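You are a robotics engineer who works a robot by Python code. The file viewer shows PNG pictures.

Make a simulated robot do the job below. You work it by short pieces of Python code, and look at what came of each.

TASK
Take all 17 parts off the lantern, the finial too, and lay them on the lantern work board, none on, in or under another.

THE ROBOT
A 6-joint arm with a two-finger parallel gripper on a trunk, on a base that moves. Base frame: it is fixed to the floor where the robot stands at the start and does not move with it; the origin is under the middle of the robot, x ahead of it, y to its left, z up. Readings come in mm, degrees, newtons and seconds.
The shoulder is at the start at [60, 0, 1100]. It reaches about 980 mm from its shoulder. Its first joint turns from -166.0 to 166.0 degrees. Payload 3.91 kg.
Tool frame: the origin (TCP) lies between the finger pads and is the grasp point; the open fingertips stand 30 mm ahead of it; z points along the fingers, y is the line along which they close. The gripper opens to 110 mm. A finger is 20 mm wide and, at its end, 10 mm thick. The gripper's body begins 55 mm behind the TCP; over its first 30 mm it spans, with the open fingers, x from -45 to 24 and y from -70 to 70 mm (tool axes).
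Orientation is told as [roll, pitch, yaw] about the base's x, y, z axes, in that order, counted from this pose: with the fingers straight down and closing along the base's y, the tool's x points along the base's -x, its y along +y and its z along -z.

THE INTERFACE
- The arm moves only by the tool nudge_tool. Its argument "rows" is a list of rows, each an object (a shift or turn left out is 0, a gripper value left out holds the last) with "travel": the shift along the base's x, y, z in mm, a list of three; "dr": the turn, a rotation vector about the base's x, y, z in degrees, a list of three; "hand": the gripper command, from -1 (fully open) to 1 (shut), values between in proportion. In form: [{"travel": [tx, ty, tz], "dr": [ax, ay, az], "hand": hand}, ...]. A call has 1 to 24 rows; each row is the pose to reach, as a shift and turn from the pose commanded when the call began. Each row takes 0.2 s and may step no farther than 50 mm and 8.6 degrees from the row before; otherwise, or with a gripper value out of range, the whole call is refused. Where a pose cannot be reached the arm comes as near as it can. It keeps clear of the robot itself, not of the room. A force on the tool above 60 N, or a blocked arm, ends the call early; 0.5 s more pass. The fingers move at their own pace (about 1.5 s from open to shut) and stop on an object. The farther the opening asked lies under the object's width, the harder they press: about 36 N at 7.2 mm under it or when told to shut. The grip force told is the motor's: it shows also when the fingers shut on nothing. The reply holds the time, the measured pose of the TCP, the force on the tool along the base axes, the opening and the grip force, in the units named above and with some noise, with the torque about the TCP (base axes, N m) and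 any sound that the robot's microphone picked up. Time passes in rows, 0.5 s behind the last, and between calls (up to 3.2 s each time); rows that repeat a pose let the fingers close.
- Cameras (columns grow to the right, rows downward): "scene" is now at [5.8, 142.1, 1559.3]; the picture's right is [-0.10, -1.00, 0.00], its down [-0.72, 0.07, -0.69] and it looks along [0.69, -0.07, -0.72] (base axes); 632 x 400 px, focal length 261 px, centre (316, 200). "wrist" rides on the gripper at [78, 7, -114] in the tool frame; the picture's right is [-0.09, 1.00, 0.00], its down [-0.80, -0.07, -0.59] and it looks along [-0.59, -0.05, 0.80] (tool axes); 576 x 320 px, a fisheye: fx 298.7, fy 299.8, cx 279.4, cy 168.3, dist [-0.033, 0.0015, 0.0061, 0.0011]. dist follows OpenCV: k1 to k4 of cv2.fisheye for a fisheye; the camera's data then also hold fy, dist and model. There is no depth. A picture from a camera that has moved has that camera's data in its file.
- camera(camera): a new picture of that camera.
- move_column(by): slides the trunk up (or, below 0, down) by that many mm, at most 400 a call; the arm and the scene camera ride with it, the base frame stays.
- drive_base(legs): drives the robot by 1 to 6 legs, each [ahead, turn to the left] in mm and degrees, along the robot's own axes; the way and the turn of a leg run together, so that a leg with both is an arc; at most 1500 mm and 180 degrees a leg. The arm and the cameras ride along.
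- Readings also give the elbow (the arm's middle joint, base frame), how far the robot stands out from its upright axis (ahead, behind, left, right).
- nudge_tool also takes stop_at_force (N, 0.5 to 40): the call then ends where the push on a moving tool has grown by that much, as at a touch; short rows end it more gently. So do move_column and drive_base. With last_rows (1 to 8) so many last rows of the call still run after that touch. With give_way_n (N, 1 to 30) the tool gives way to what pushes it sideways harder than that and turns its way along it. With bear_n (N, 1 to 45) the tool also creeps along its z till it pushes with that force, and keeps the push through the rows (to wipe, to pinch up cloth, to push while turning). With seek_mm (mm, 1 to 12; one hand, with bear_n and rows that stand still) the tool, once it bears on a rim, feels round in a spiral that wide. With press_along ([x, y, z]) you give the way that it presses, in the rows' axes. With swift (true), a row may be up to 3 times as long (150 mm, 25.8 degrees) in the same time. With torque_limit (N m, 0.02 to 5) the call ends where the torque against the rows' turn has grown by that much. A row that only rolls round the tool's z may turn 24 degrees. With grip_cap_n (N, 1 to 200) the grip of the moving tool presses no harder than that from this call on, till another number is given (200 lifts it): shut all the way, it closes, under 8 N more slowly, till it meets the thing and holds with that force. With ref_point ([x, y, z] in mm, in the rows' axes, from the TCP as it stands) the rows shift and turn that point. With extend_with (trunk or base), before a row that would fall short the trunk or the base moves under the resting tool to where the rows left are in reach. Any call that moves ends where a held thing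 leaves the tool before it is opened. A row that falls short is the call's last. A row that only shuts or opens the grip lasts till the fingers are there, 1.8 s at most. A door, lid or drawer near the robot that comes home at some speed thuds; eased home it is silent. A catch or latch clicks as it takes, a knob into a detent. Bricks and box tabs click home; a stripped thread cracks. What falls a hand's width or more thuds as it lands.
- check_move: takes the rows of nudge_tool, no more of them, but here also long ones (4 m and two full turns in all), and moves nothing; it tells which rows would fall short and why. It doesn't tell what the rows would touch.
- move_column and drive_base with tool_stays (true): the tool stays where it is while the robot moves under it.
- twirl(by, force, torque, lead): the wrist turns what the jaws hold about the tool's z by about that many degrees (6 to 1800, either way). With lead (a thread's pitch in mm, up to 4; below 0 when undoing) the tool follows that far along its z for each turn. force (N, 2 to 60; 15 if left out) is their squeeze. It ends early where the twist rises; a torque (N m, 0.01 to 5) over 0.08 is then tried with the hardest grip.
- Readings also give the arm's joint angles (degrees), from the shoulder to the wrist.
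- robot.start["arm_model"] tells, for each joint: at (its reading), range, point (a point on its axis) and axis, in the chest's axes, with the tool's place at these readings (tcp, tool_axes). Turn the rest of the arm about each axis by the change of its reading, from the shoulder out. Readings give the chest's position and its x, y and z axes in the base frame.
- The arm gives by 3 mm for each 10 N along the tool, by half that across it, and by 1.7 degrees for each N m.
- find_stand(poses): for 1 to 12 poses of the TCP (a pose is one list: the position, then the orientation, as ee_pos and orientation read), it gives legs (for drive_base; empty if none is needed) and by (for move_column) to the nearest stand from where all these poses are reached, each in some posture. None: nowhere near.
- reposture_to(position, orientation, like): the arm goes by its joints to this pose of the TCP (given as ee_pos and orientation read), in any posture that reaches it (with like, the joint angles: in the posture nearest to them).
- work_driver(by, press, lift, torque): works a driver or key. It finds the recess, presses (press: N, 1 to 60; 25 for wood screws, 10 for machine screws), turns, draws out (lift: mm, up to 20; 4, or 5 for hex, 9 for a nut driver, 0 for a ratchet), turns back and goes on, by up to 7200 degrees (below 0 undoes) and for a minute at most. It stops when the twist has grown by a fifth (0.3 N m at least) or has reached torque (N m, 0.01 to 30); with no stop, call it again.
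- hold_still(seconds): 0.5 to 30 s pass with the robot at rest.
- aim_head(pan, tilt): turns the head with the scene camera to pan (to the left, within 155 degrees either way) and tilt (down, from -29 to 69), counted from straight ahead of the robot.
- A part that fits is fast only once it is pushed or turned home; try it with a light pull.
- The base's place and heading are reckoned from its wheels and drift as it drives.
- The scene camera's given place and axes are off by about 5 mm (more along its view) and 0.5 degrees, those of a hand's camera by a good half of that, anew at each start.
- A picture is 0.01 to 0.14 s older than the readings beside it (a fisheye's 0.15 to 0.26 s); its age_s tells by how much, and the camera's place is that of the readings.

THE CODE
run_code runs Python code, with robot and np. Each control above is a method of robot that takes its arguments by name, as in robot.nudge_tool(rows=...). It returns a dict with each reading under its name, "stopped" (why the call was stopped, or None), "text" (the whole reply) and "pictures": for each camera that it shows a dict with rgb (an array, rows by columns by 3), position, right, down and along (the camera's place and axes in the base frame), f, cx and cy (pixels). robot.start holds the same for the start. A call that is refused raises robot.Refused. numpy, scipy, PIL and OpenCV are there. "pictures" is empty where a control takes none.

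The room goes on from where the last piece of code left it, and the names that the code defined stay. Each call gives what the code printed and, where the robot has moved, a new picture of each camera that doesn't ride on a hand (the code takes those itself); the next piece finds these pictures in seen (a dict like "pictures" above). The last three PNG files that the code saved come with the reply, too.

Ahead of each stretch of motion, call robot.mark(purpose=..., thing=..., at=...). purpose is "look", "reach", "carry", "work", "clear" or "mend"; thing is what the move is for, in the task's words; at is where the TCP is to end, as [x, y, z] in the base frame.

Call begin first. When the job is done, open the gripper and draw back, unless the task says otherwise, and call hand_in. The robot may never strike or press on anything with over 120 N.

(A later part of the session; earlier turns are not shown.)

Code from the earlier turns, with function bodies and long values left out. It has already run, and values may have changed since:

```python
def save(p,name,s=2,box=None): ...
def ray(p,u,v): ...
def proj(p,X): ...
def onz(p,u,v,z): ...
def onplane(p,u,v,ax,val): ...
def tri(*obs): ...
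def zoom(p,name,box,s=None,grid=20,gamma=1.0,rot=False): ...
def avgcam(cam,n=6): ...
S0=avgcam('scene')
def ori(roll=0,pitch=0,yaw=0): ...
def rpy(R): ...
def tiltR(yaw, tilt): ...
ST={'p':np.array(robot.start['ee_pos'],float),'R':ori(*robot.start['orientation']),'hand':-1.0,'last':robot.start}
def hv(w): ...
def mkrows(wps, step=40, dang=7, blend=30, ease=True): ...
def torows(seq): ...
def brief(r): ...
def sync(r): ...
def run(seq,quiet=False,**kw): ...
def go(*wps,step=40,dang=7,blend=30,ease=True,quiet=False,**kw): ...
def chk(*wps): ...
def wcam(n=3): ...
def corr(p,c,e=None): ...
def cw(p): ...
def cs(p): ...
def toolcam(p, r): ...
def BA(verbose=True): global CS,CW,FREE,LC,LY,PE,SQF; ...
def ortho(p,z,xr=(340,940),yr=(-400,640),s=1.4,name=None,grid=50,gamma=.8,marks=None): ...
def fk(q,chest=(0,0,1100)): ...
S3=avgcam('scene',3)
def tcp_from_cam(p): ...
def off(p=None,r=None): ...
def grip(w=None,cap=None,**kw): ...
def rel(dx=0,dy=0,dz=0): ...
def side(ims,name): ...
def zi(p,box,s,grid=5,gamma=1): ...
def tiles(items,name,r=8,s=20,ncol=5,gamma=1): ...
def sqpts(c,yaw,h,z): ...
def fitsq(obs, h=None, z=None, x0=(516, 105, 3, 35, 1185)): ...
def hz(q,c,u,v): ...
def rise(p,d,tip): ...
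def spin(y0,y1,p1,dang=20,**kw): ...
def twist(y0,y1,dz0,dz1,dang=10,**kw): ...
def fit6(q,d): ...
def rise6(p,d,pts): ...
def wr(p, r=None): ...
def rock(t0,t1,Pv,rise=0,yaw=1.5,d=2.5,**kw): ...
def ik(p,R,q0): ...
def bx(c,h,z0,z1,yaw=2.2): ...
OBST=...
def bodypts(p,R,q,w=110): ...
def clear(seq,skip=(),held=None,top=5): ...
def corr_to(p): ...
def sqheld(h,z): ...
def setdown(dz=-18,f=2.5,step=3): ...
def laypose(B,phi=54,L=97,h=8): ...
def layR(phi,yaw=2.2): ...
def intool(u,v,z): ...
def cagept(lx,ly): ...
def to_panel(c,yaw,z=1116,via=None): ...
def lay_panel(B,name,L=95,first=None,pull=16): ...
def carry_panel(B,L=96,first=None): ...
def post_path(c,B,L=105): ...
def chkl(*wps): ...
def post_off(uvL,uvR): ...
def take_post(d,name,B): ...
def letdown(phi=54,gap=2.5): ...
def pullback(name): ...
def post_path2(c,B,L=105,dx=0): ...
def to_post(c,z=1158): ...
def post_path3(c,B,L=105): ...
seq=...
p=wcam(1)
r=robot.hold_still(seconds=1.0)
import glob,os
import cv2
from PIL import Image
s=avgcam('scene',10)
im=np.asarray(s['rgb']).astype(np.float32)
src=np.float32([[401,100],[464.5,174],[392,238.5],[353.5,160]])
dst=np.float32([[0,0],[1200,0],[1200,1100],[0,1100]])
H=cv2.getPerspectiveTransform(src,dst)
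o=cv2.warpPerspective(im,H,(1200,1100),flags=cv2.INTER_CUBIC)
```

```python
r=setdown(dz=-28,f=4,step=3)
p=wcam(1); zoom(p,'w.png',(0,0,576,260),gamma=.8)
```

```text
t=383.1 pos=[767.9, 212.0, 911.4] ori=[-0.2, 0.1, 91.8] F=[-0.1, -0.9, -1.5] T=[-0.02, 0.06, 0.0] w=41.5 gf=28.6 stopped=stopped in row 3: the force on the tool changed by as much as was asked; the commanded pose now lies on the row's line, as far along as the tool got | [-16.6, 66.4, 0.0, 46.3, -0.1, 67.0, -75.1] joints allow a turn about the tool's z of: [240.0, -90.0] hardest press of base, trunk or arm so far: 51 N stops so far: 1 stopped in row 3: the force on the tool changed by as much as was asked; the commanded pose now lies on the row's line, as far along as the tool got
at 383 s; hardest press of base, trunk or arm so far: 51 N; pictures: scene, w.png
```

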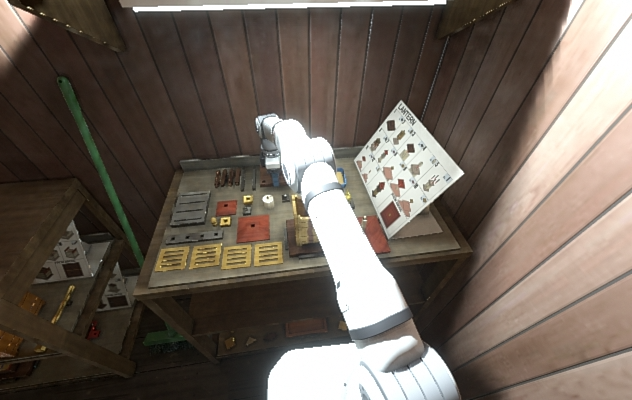

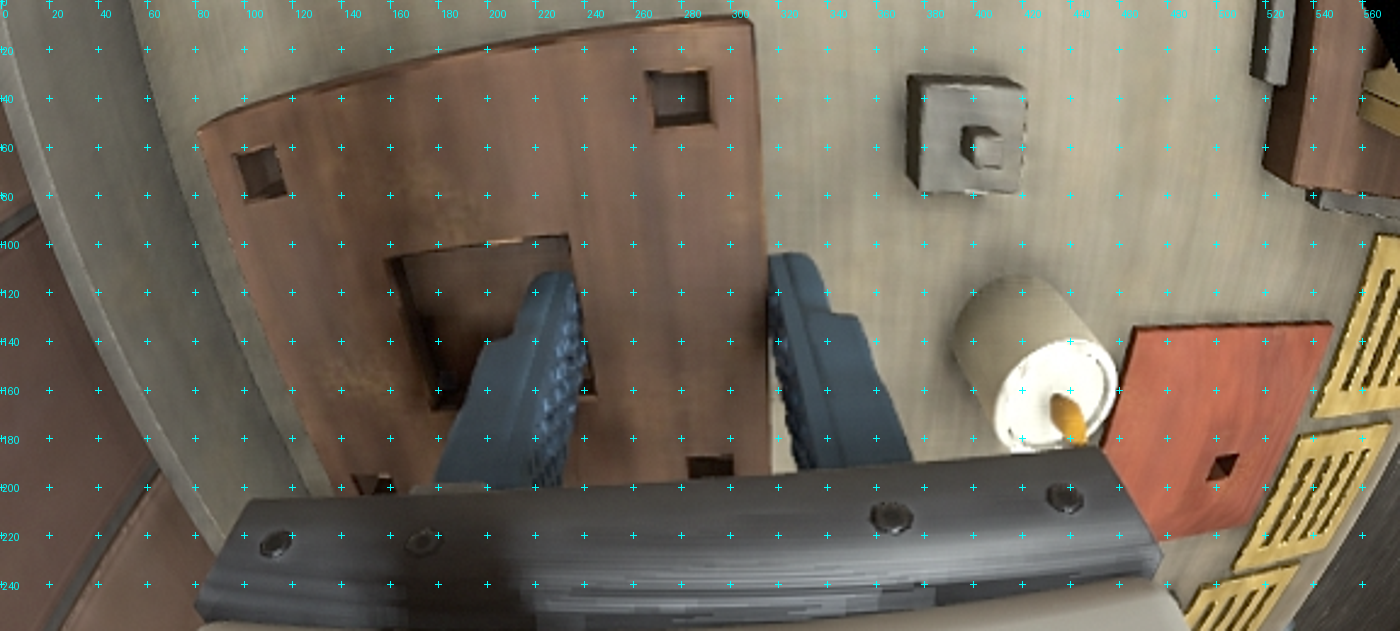

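```python
robot.mark(purpose='clear',thing='deck',at=[767,212,970])
r=robot.nudge_tool(rows=[{'hand':hv(56)}]);ST['hand']=hv(56);ST['last']=r;brief(r)
p=wcam(1); zoom(p,'w.png',(0,0,576,260),gamma=.8)
OBST['deck']=bx((809,213),62,850,885)
print(OBST['ped'],OBST['base'])
zoom(S3,'a.png',(260,150,360,280),gamma=.7) if False else None
```

```text
t=383.6 pos=[768.9, 210.8, 911.8] ori=[-0.3, 0.1, 91.8] F=[0.1, 1.1, -0.1] T=[0.01, -0.05, 0.0] w=56.4 gf=0.1 stopped=None | [-16.6, 66.5, 0.0, 46.2, -0.1, 67.1, -75.1] mean force: [-0.1, 0.04, -0.37] joints allow a turn about the tool's z of: [240.0, -90.0] hardest press of base, trunk or arm so far: 51 N stops so far: 1
(array([516. , 105.3, 935. ]), array([46., 46., 75.]), Rotation.from_matrix(array([[ 0.99926292, -0.03838781,  0.        ],
                            [ 0.03838781,  0.99926292,  0.        ],
                            [ 0.        ,  0.        ,  1.        ]]))) (array([516. , 105.3, 856. ]), array([82., 82.,  6.]), Rotation.from_matrix(array([[ 0.99926292, -0.03838781,  0.        ],
                            [ 0.03838781,  0.99926292,  0.        ],
                            [ 0.        ,  0.        ,  1.        ]])))
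at 384 s; hardest press of base, trunk or arm so far: 51 N; pictures: scene, w.png
```

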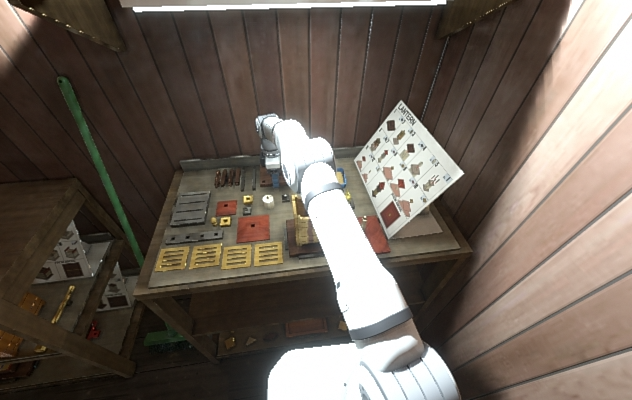

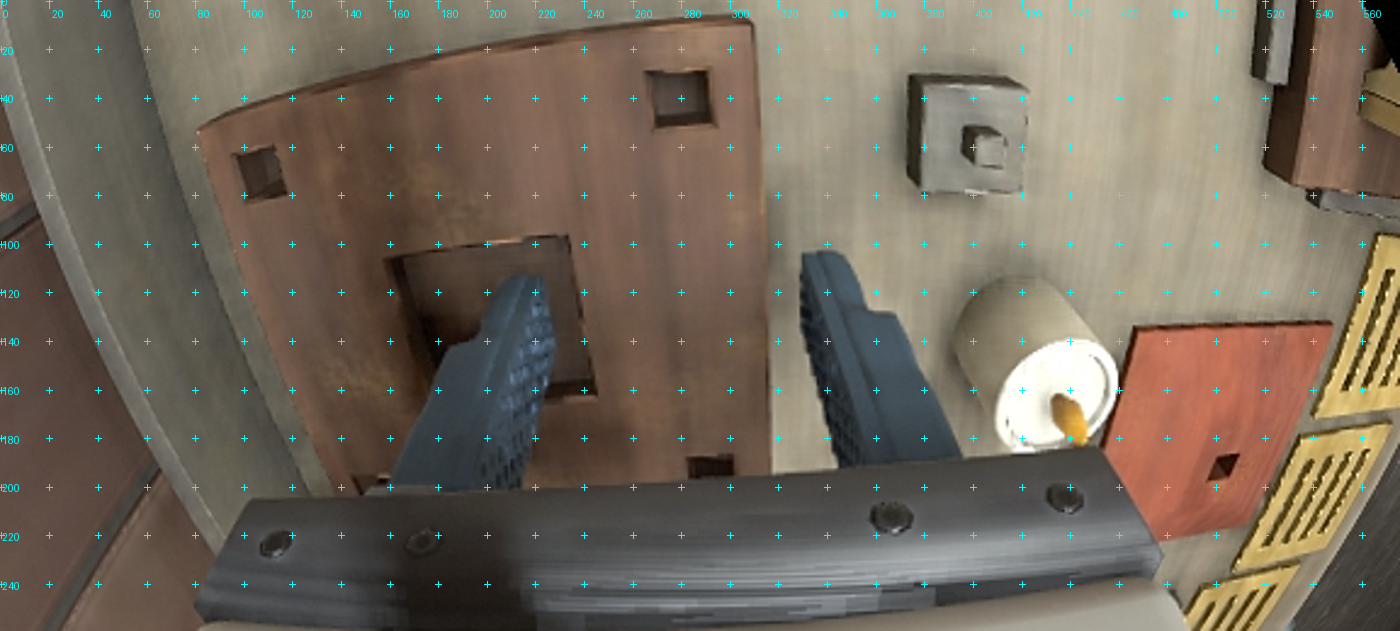

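```python
PC=np.array([517.3,106.])
seq=mkrows([(rel(dz=50),),([660,165,1062],tiltR(92,0),hv(90)),([PC[0],PC[1],1072],None,hv(110))],blend=35)
qs=clear(seq,top=6)
robot.mark(purpose='reach',thing='pedestal',at=[PC[0],PC[1],1000])
r=run(seq)
p=wcam(1); zoom(p,'w.png',(100,0,460,230),gamma=.8); pP=p;cP=wr(p)
s=avgcam('scene',6); zoom(s,'s.png',(240,140,380,270),gamma=.7)
```

```text
rows 11 [('deck', 'finger', 15, 0), ('ped', 'finger', 23, 6), ('peg2', 'finger', 38, 0), ('candle', 'finger', 40, 0), ('bench', 'finger', 50, 0), ('rails', 'finger', 79, 0)] q end [-13.0, 17.0, 0.0, 111.0, 0.0, 53.0, -79.0]
t=386.3 pos=[516.3, 105.6, 1073.1] ori=[-0.2, -0.3, 92.1] F=[0.5, -1.1, 0.0] T=[-0.03, 0.01, -0.03] w=108.7 gf=0.0 stopped=None | [-12.8, 16.7, 0.0, 110.8, 0.4, 52.2, -79.6] joints allow a turn about the tool's z of: [250.0, -90.0] hardest press of base, trunk or arm so far: 51 N stops so far: 1
at 386 s; hardest press of base, trunk or arm so far: 51 N; pictures: scene, w.png, s.png
```

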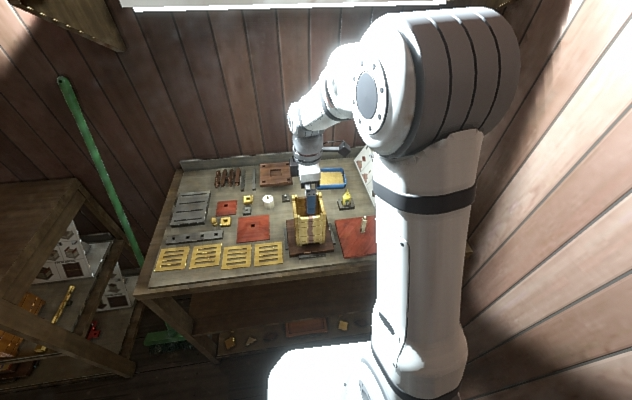

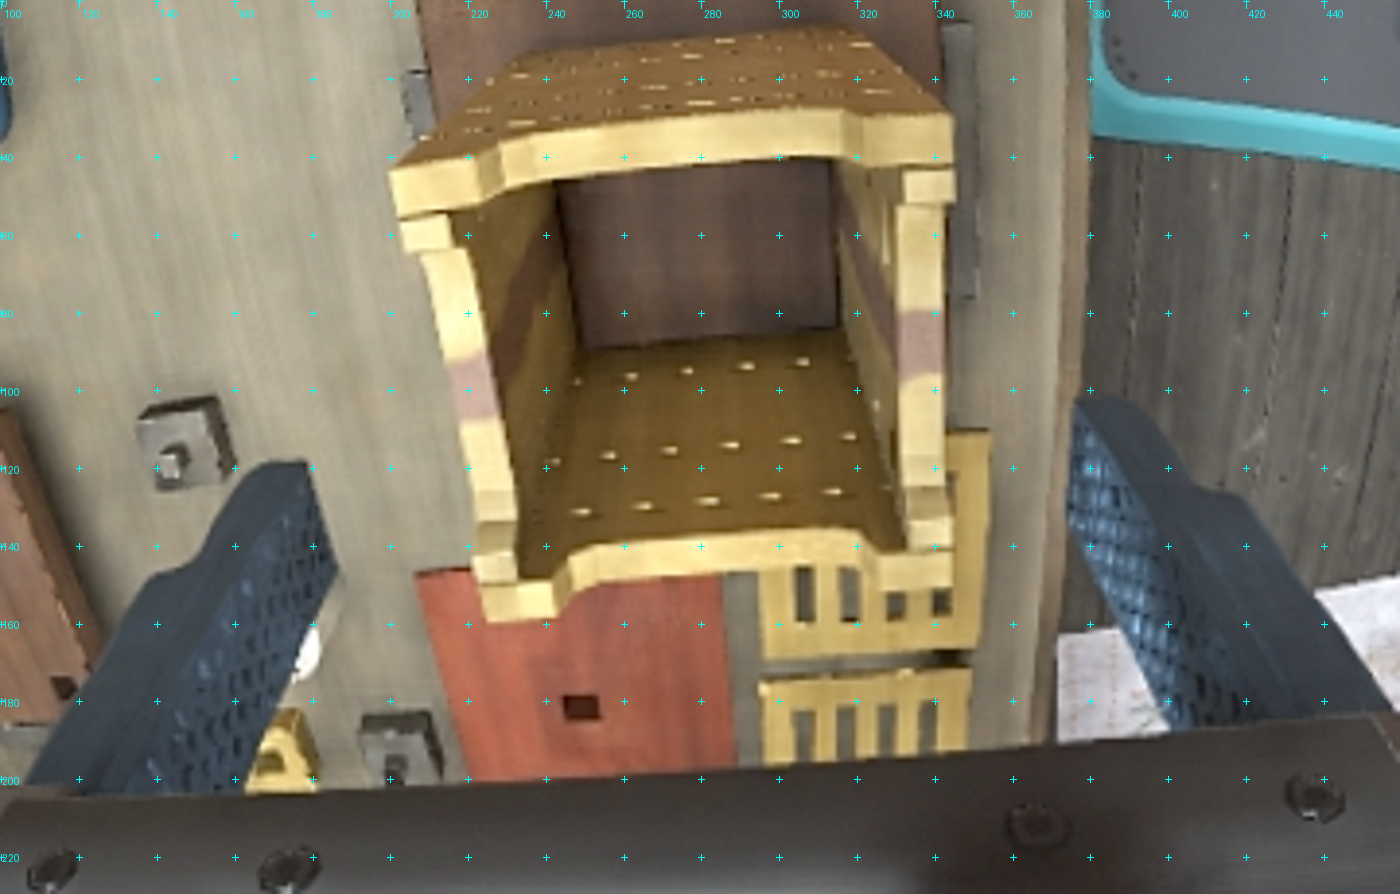

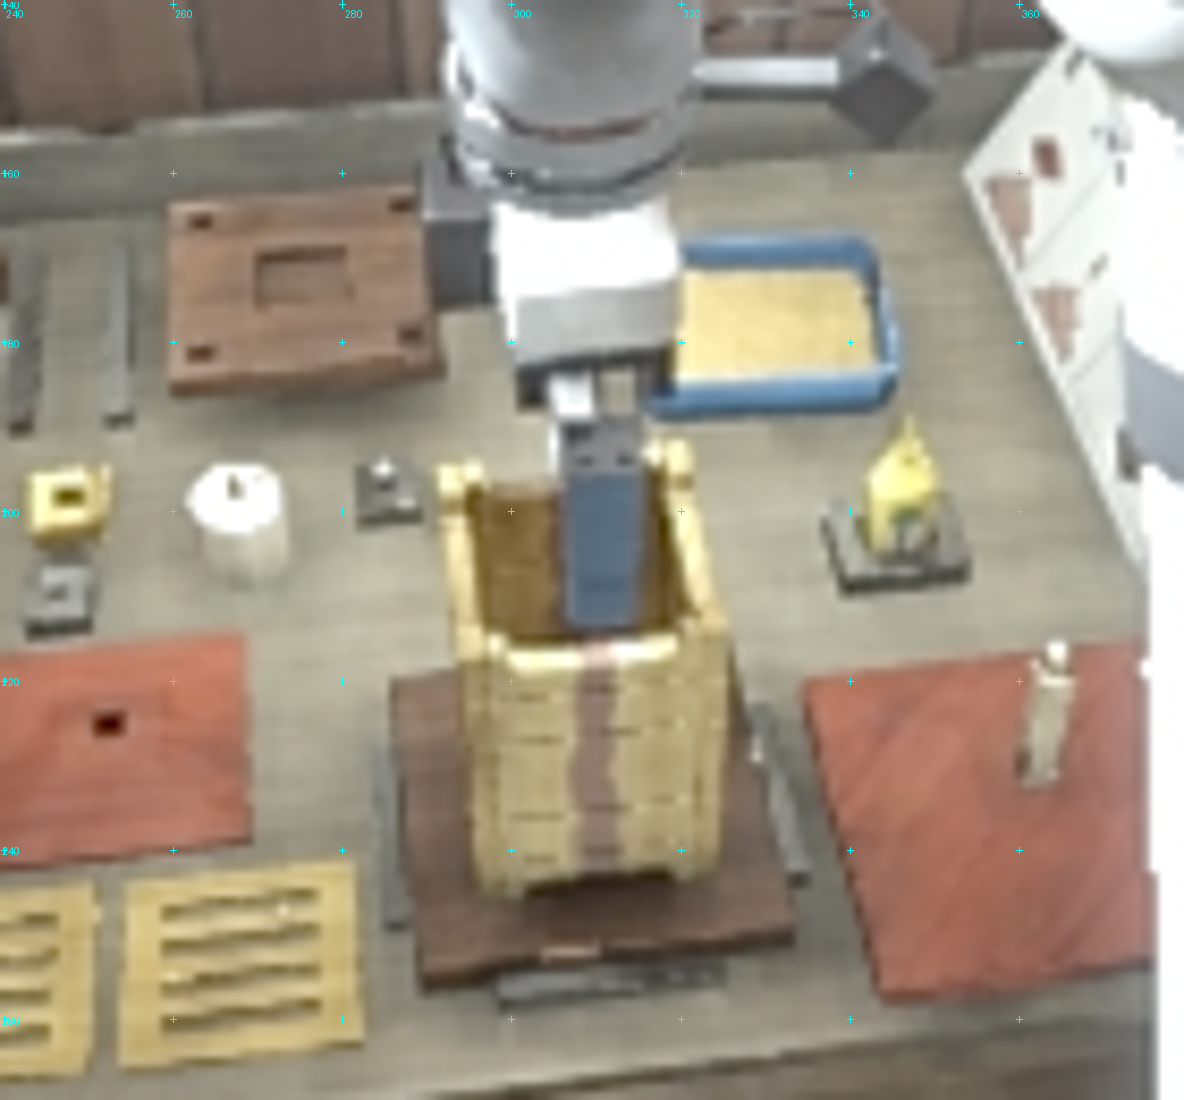

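```python
zt=ST['last']['ee_pos'][2]
for zz in (1004,1008):
    P=np.array([intool(*a,zt-zz) for a in [(200,44),(344.5,29.5),(344.5,150),(224.5,159.5)]]);print(P.round(1).tolist(),P.mean(0).round(1))
print([intool(*a,zt-z).round(1).tolist() for z in (862,872,882) for a in [(249,89.5),(315,83)]])
zoom(pP,'w.png',(190,0,360,170),gamma=.8)
```

```text
[[42.2, -45.2, 69.1], [42.9, 45.3, 69.1], [-46.5, 45.8, 69.1], [-47.0, -44.9, 69.1]] [-2.1  0.2 69.1]
[[43.0, -44.0, 65.1], [43.7, 44.5, 65.1], [-43.8, 45.0, 65.1], [-44.3, -43.8, 65.1]] [-0.4  0.4 65.1]
[[-47.2, -38.7, 211.1], [-45.8, 38.3, 211.1], [-43.4, -37.3, 201.1], [-42.1, 37.3, 201.1], [-39.6, -35.8, 191.1], [-38.3, 36.4, 191.1]]
at 386 s; hardest press of base, trunk or arm so far: 51 N; pictures: w.png
```

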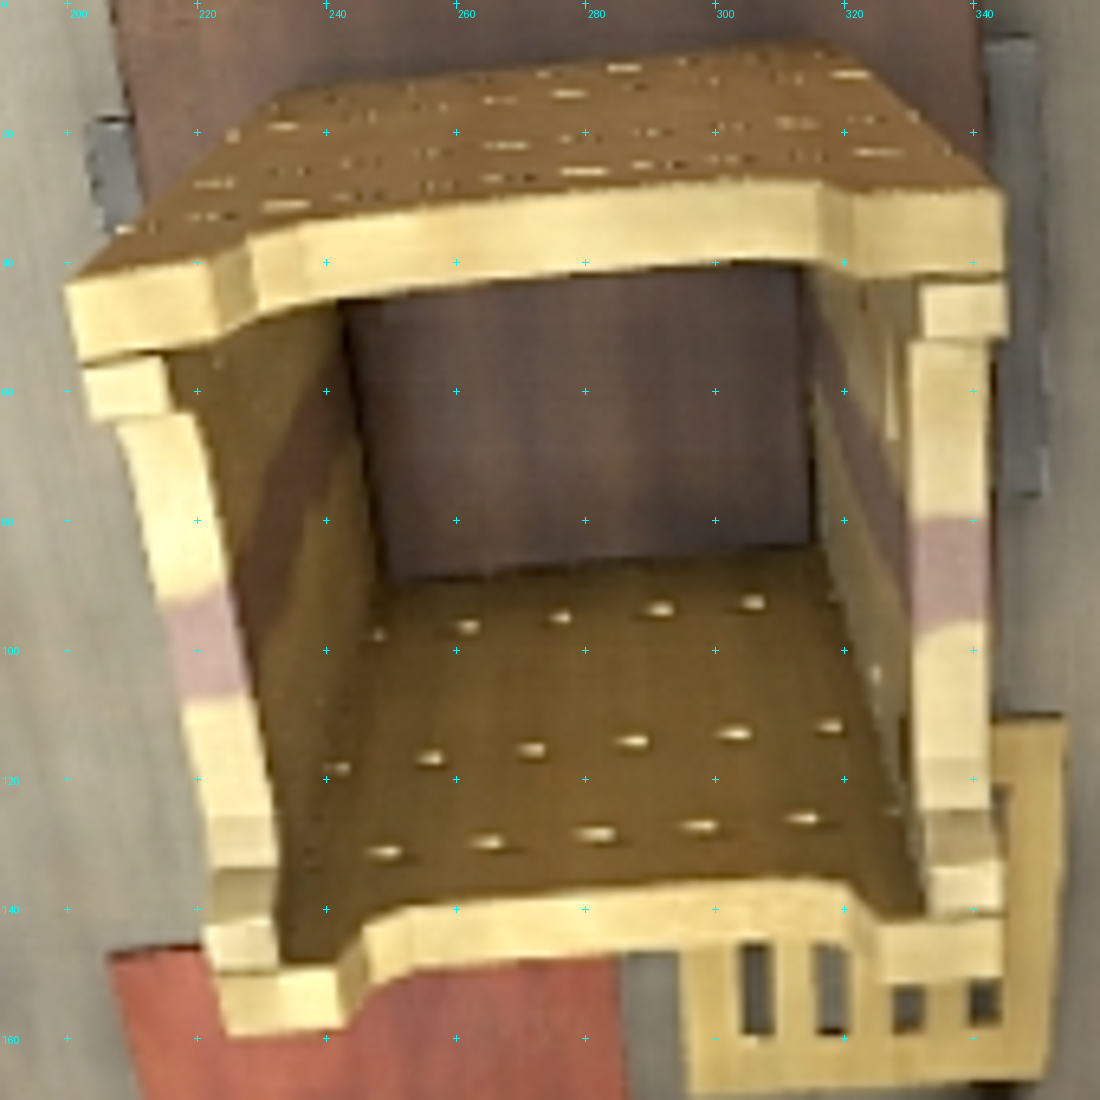

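```python
r=go(([ST['p'][0],ST['p'][1],992],),step=28)
assert not r['stopped']
r=grip(cap=25); assert 82<r['grip_width']<92
PD=np.array([668,90.])
robot.mark(purpose='carry',thing='pedestal',at=[PD[0],PD[1],981])
r=go((rel(dz=40),),step=5,ease=False,stop_at_force=9)
p=wcam(1); zoom(p,'w.png',(100,0,460,230),gamma=.8)
s=avgcam('scene',6); zoom(s,'s.png',(260,170,360,270),gamma=.7)
```

```text
t=387.7 pos=[517.6, 104.1, 992.8] ori=[-0.1, -0.3, 92.1] F=[0.6, 0.1, -0.4] T=[0.01, -0.04, 0.02] w=108.7 gf=0.1 stopped=None | [-12.7, 23.8, 0.0, 114.9, 0.4, 41.1, -79.7] joints allow a turn about the tool's z of: [250.0, -90.0] hardest press of base, trunk or arm so far: 51 N stops so far: 1
t=388.9 pos=[517.6, 104.1, 992.6] ori=[-0.1, -0.3, 92.1] F=[0.5, 0.2, 0.7] T=[0.0, 0.0, -0.01] w=87.6 gf=23.9 stopped=None | [-12.7, 23.8, 0.0, 114.9, 0.4, 41.1, -79.7] mean force: [0.11, 0.27, 0.15] joints allow a turn about the tool's z of: [250.0, -90.0] hardest press of base, trunk or arm so far: 51 N stops so far: 1
t=390.9 pos=[517.4, 103.5, 1030.3] ori=[-0.1, -0.3, 92.1] F=[-0.4, -0.7, -2.6] T=[-0.03, -0.01, -0.01] w=87.6 gf=24.0 stopped=None | [-12.7, 20.0, 0.0, 113.4, 0.4, 46.4, -79.7] joints allow a turn about the tool's z of: [250.0, -90.0] hardest press of base, trunk or arm so far: 51 N stops so far: 1
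at 391 s; hardest press of base, trunk or arm so far: 51 N; pictures: scene, w.png, s.png
```

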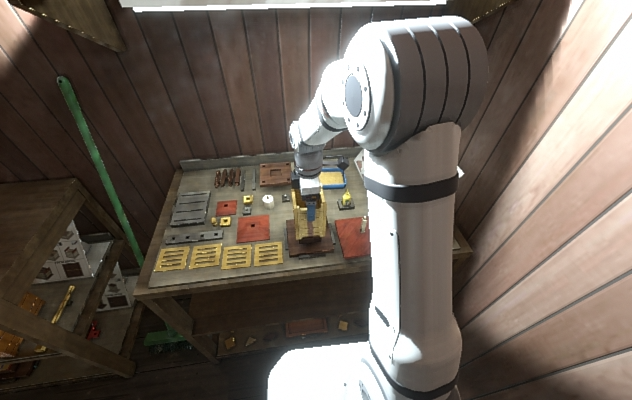

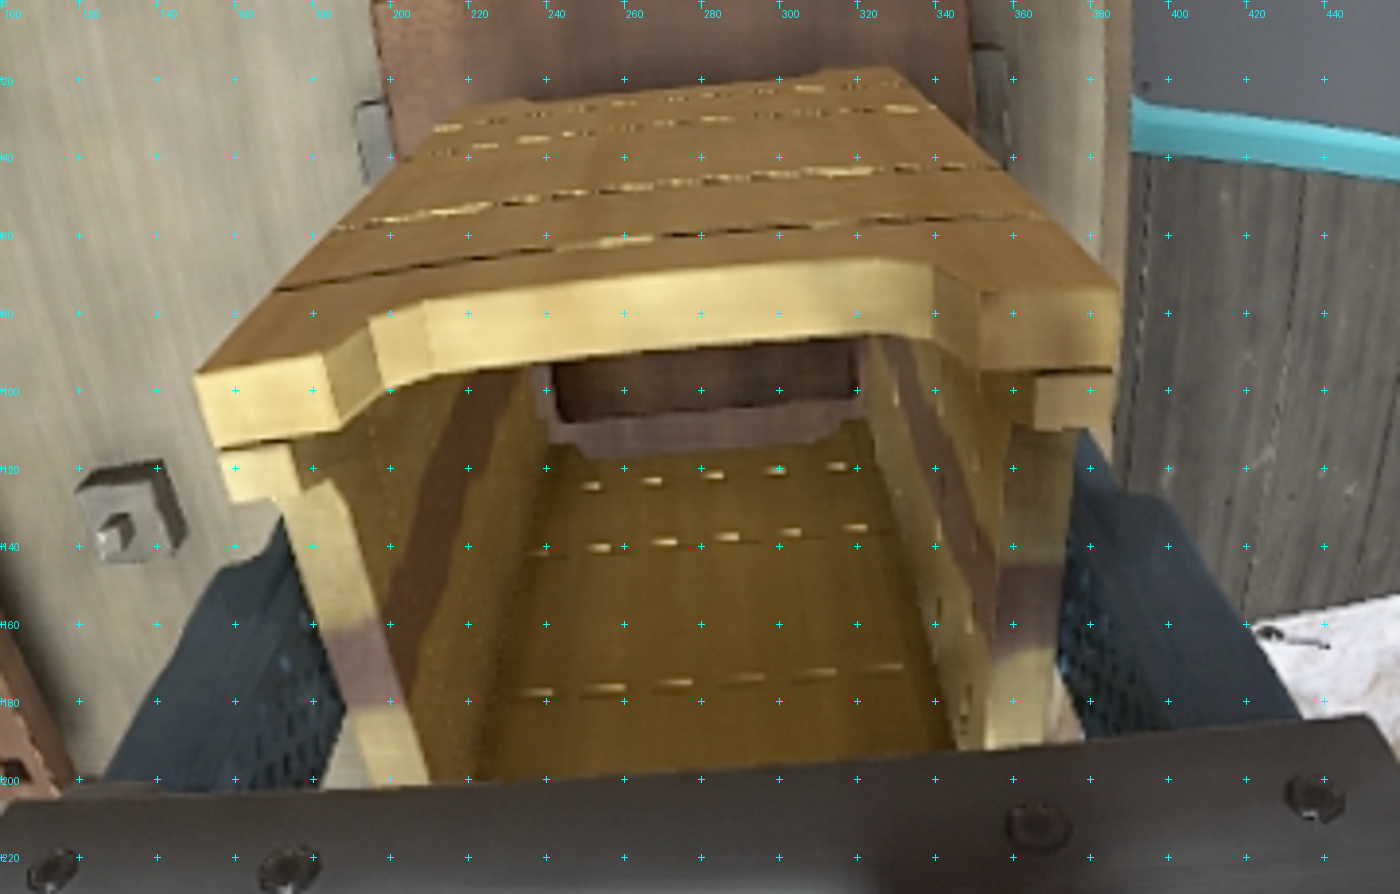

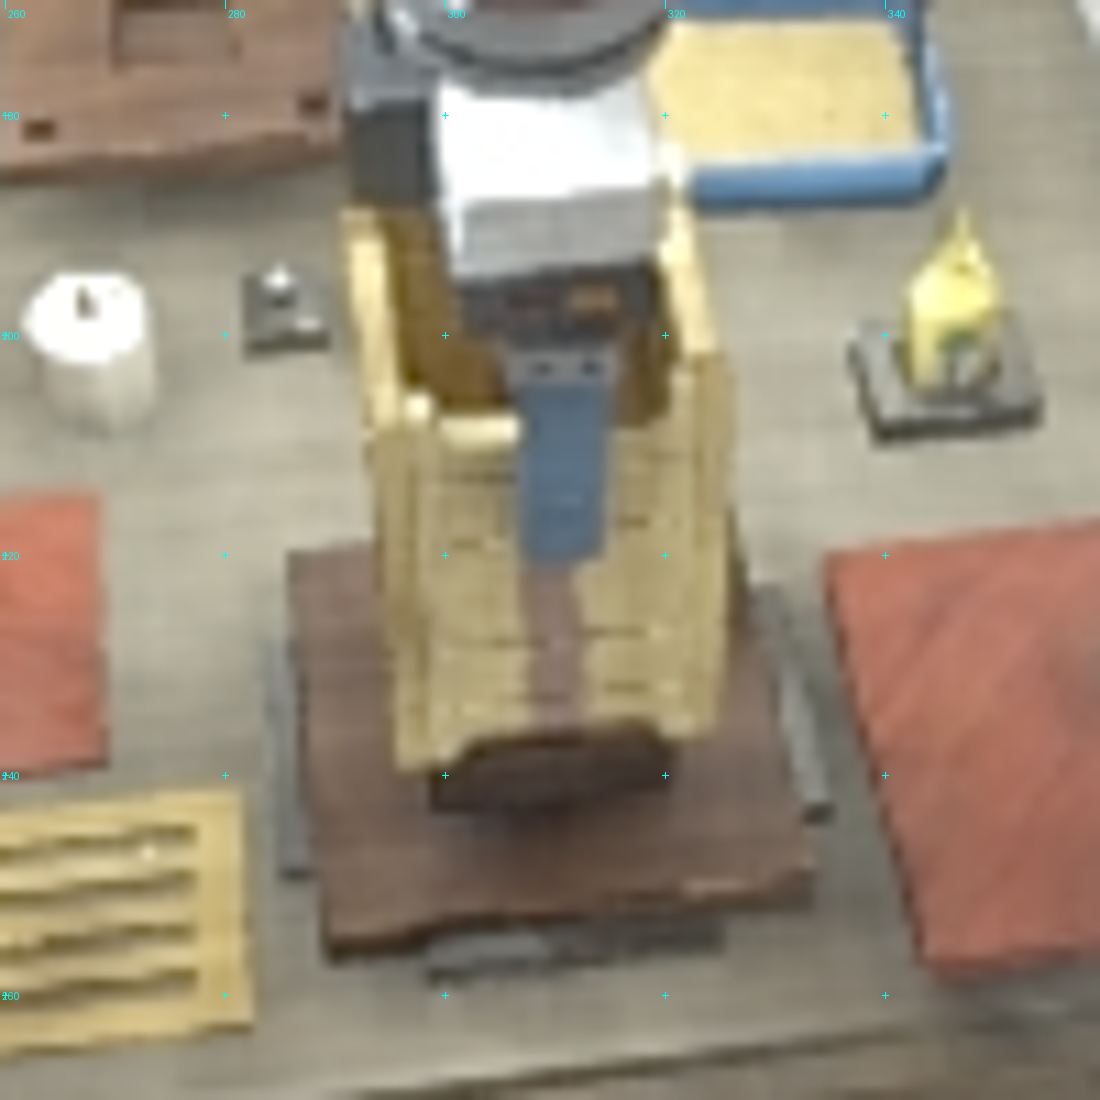

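```python
OBST.pop('ped',None);OBST['boss']=bx(PC,37,860,888)
ped_held=[np.array([x,y,z]) for x in (-44,0,44) for y in (-44,0,44) for z in (-16,60,132)]
seq=mkrows([(rel(dz=16),),([PD[0],PD[1],1046],),([PD[0],PD[1],992],)],blend=18,step=32)
qs=clear(seq,held=ped_held,top=8)
for a in seq: print(a[0].round(0))
r=run(seq); assert not r['stopped']
r=setdown(dz=-22,f=4,step=3)
p=wcam(1); zoom(p,'w.png',(0,0,576,260),gamma=.8)
```

```text
rows 9 [('bench', 'held', 10, 8), ('sponge', 'held', 14, 7), ('base', 'held', 25, 8), ('boss', 'held', 26, 0), ('peg2', 'held', 26, 8), ('deck', 'held', 41, 7), ('roof1', 'held', 51, 3), ('glue', 'held', 74, 6)] q end [-8.0, 41.0, 0.0, 84.0, 0.0, 55.0, -84.0]
[ 519.  106. 1046.]
[ 546.  103. 1048.]
[ 575.  100. 1047.]
[ 604.   97. 1047.]
[ 632.   94. 1046.]
[ 659.   91. 1044.]
[ 668.   90. 1024.]
[ 668.   90. 1002.]
[668.  90. 992.]
t=393.3 pos=[666.3, 88.9, 991.5] ori=[-0.1, -0.3, 92.1] F=[-0.4, -0.2, -1.6] T=[-0.04, -0.01, -0.02] w=87.6 gf=23.5 stopped=None | [-8.2, 40.6, 0.0, 84.7, 0.3, 54.6, -84.1] joints allow a turn about the tool's z of: [250.0, -80.0] hardest press of base, trunk or arm so far: 51 N stops so far: 1
t=395.6 pos=[668.1, 89.2, 973.5] ori=[-0.1, -0.3, 92.1] F=[-0.4, -0.6, -1.0] T=[0.0, -0.05, 0.0] w=87.6 gf=23.9 stopped=stopped in row 8: the force on the tool changed by as much as was asked; the commanded pose now lies on the row's line, as far along as the tool got | [-8.2, 41.9, 0.0, 85.2, 0.4, 52.8, -84.1] joints allow a turn about the tool's z of: [250.0, -80.0] hardest press of base, trunk or arm so far: 51 N stops so far: 1 stopped in row 8: the force on the tool changed by as much as was asked; the commanded pose now lies on the row's line, as far along as the tool got
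at 396 s; hardest press of base, trunk or arm so far: 51 N; pictures: scene, w.png
```

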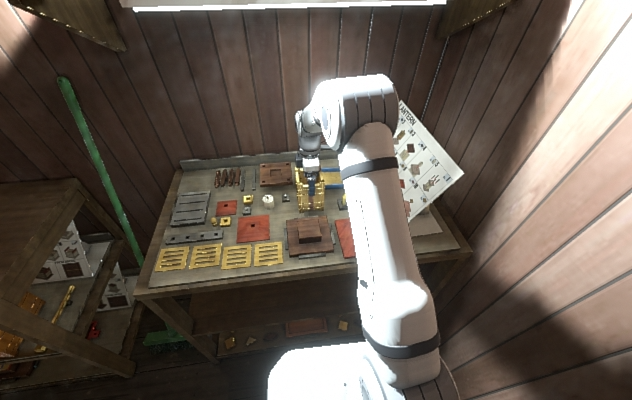

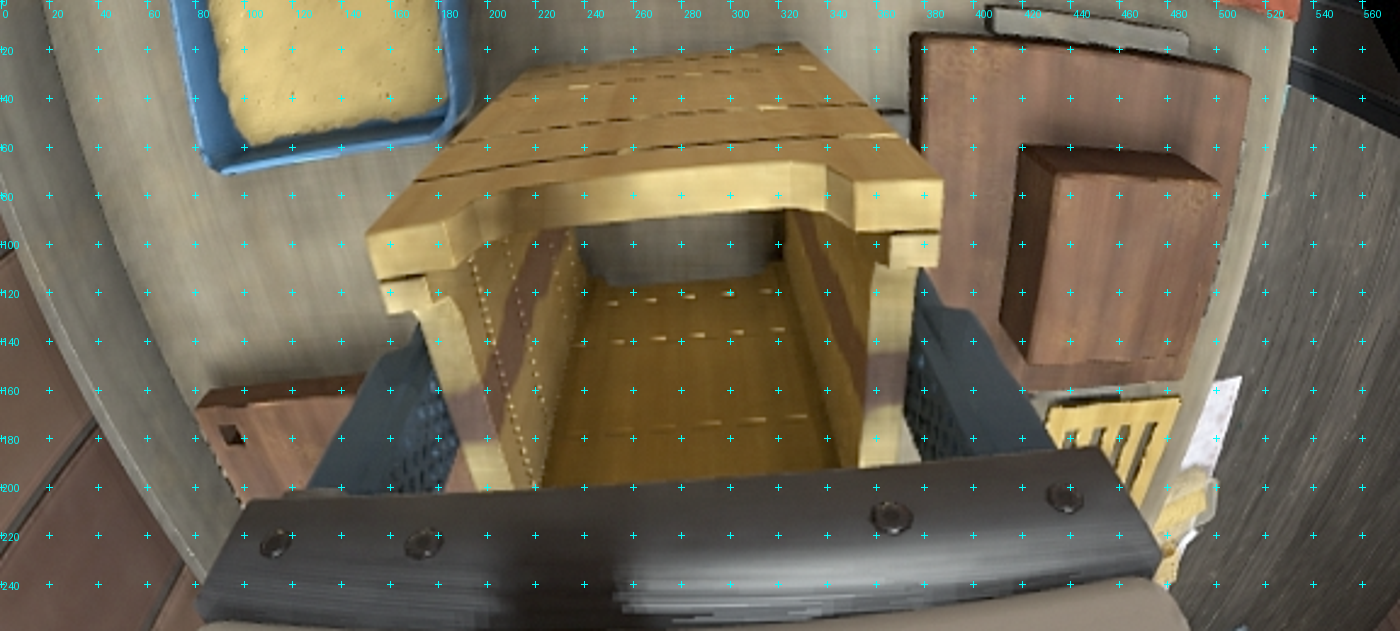

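```python
print(robot.start['ee_pos'],robot.start['orientation'])
OBST['ped']=bx(PD,44,850,990)
hold=ST['hand'];ST['hand']=hv(110)
seq=mkrows([(rel(dz=85),),([540,80,1085],),([370,60,1110],)],blend=25)
qs=clear(seq,top=6);ST['hand']=hold
for a in seq: print(a[0].round(0))
print(robot.check_move(rows=torows(seq))['text'][:300])
```

```text
[291.5, 315.3, 1397.4] [0.0, -0.1, 0.0]
rows 12 [('ped', 'finger', 11, 0), ('ped', 'body', 58, 0), ('shelf', 'fore', 79, 2), ('sponge', 'finger', 86, 0), ('ped', 'flange', 87, 0), ('boss', 'finger', 88, 0)] q end [-11.0, -6.0, 0.0, 132.0, 0.0, 54.0, -82.0]
[668.  89. 994.]
[ 668.   89. 1030.]
[ 657.   88. 1058.]
[ 624.   86. 1068.]
[ 589.   84. 1075.]
[ 553.   81. 1082.]
[ 517.   77. 1088.]
[ 481.   73. 1094.]
[ 445.   69. 1099.]
[ 409.   65. 1104.]
[ 383.   61. 1108.]
[ 370.   60. 1110.]
every row is in reach
at 396 s; hardest press of base, trunk or arm so far: 51 N; pictures: scene
```

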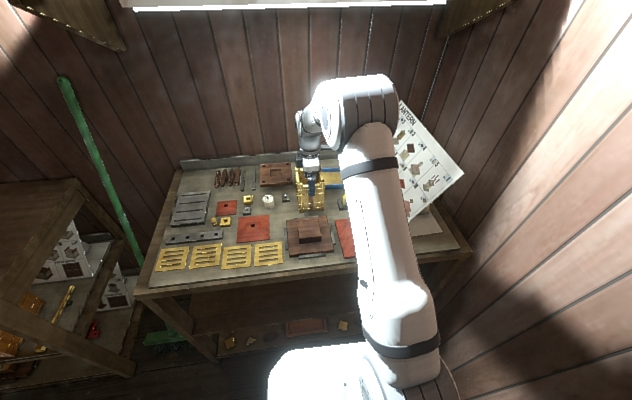

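```python
robot.mark(purpose='clear',thing='pedestal',at=[375,0,1110])
r=robot.nudge_tool(rows=[{'hand':-1}]);ST['hand']=-1;ST['last']=r;brief(r)
assert r['grip_width']>104
seq=mkrows([(rel(dz=85),),([540,55,1085],),([375,0,1110],)],blend=25)
qs=clear(seq,top=4)
r=run(seq)
s=avgcam('scene',10); zoom(s,'s.png',(140,130,410,290),gamma=.8)
ortho(cs(s),852,(370,920),(-200,600),1.7,'a.png')
p=wcam(1); zoom(p,'w.png',(0,0,576,220),gamma=.8)
```

```text
t=396.4 pos=[668.3, 89.4, 973.3] ori=[-0.1, -0.3, 92.1] F=[0.2, 0.2, 1.0] T=[-0.02, 0.0, 0.03] w=109.7 gf=0.0 stopped=None | [-8.3, 42.0, 0.0, 85.2, 0.3, 52.8, -84.0] mean force: [-0.17, -0.11, -0.44] joints allow a turn about the tool's z of: [250.0, -80.0] hardest press of base, trunk or arm so far: 51 N stops so far: 1
rows 12 [('ped', 'finger', 11, 0), ('ped', 'body', 59, 0), ('shelf', 'fore', 78, 2), ('sponge', 'finger', 86, 0)] q end [0.0, -6.0, 0.0, 132.0, 0.0, 54.0, -93.0]
t=399.2 pos=[372.9, -0.1, 1112.0] ori=[-0.1, -0.3, 92.1] F=[-0.1, 0.5, 0.9] T=[0.02, -0.01, -0.01] w=109.7 gf=0.1 stopped=None | [0.4, -6.9, 0.0, 132.5, 0.4, 54.3, -92.7] joints allow a turn about the tool's z of: [260.0, -80.0] hardest press of base, trunk or arm so far: 51 N stops so far: 1
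at 399 s; hardest press of base, trunk or arm so far: 51 N; pictures: scene, s.png, a.png, w.png
```

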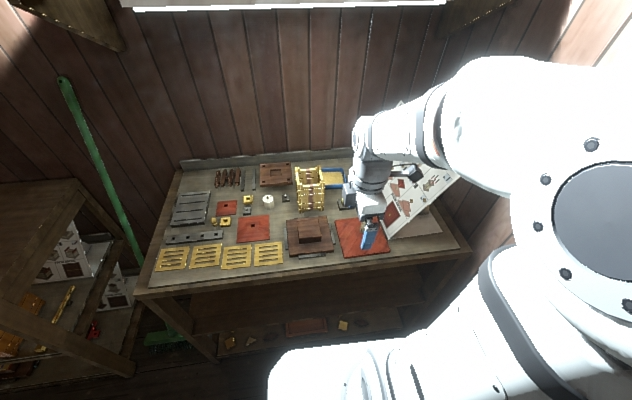

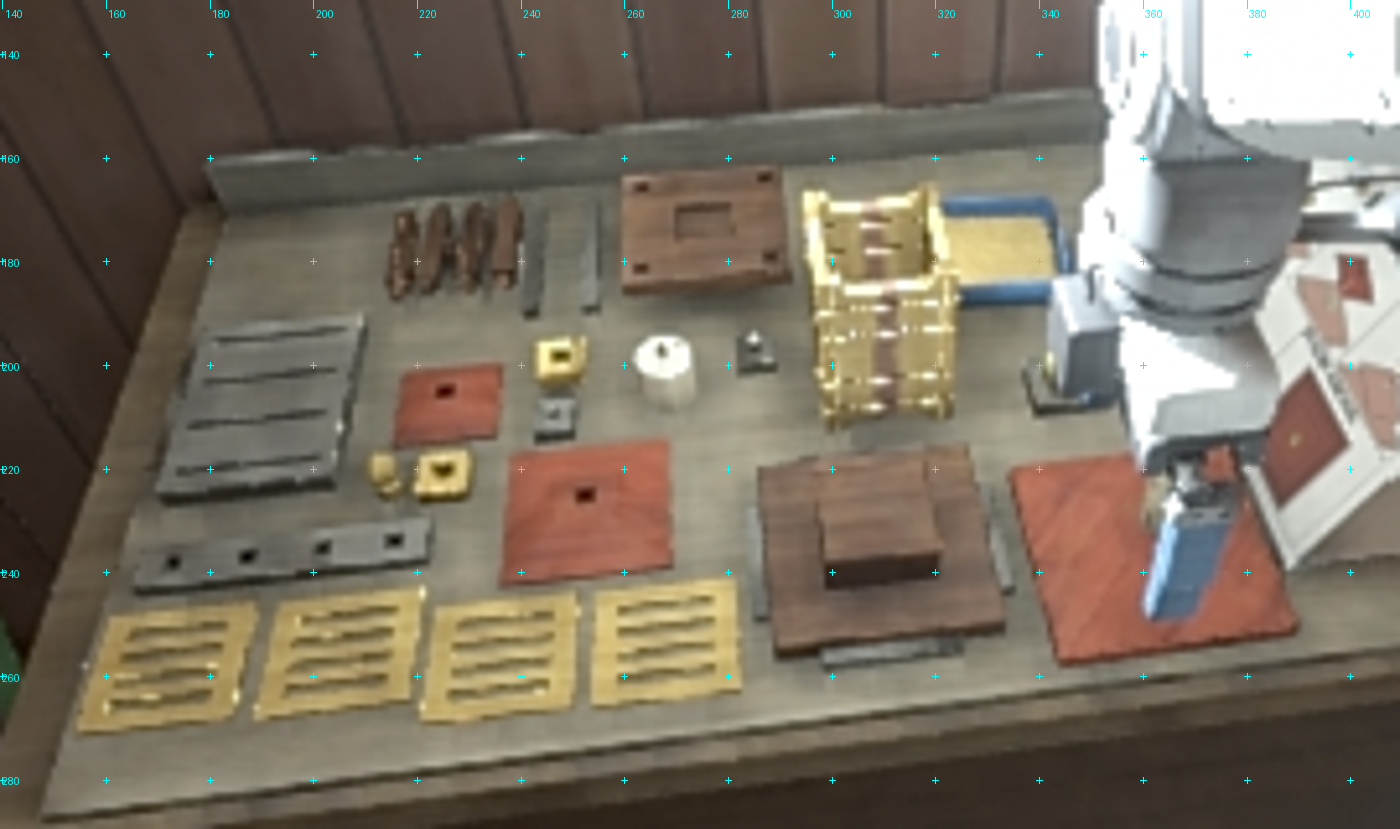

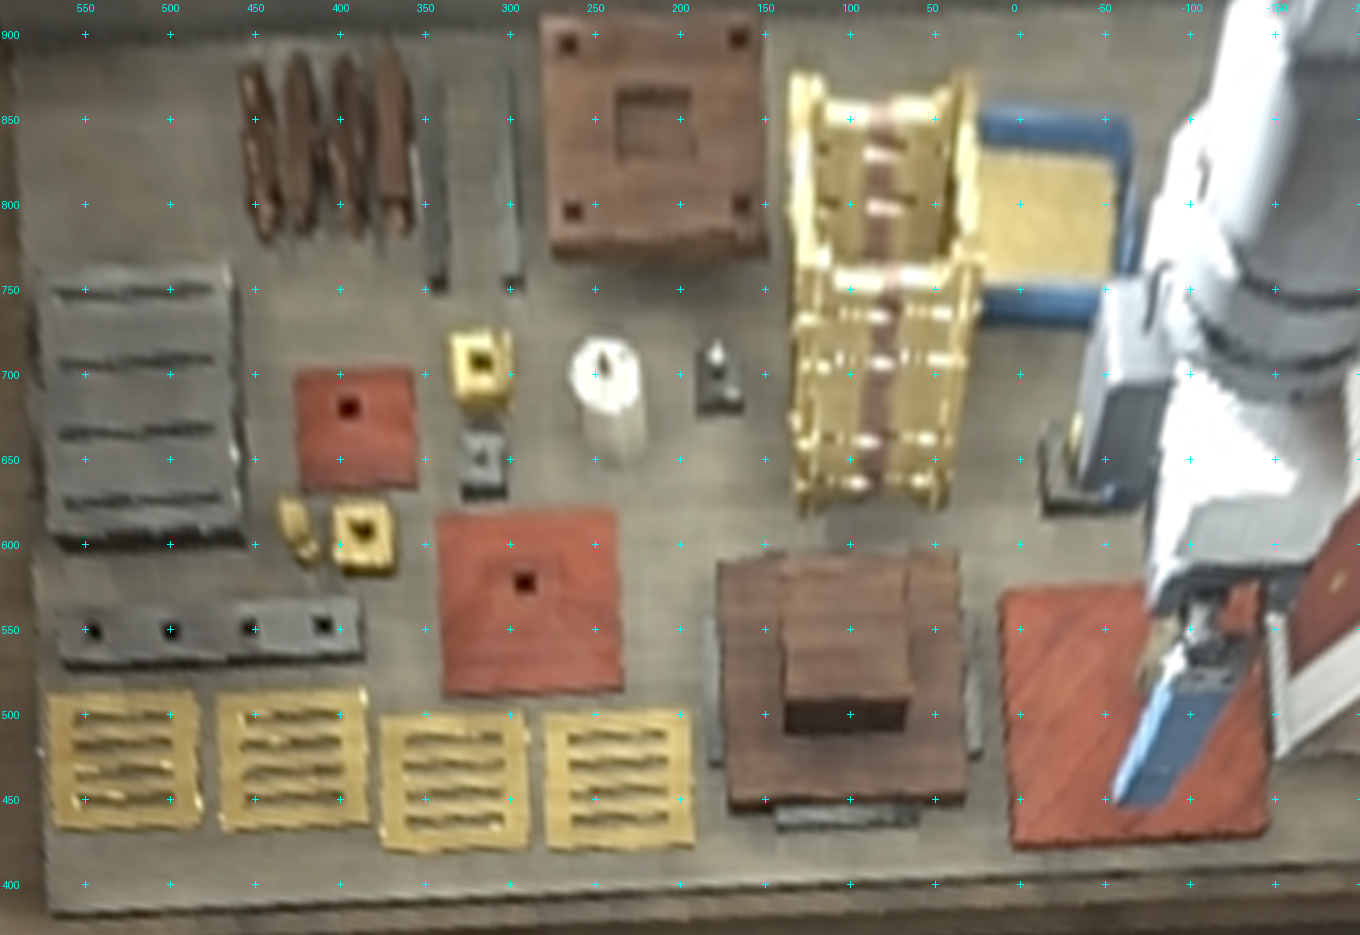

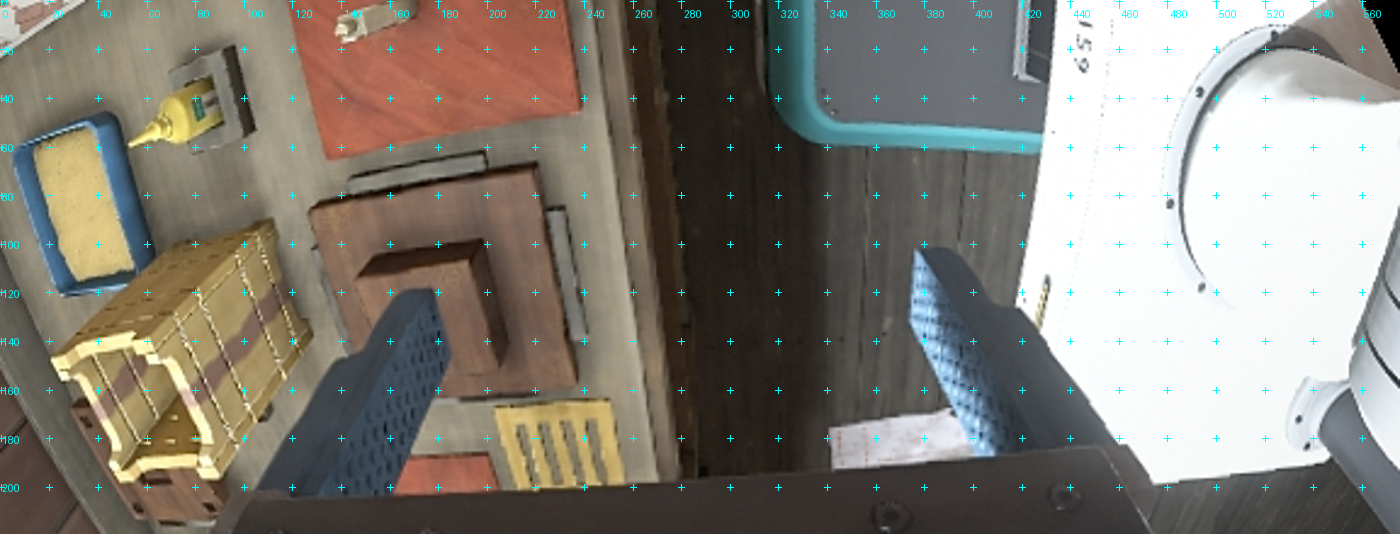

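```python
print(np.round(S0['position'],1),np.round(s['position'],1),np.round(S0['along'],3),np.round(s['along'],3))
zoom(S0,'a.png',(20,60,490,380),gamma=.8)
zoom(s,'b.png',(20,60,490,380),gamma=.8)
zoom(s,'c.png',(200,165,290,250),gamma=.8,grid=None) if False else zoom(s,'c.png',(195,160,290,250),gamma=.8)
```

```text
[   5.8  142.1 1559.3] [   6.   142.1 1559.3] [ 0.687 -0.067 -0.724] [ 0.687 -0.067 -0.724]
at 399 s; hardest press of base, trunk or arm so far: 51 N; pictures: a.png, b.png, c.png
```

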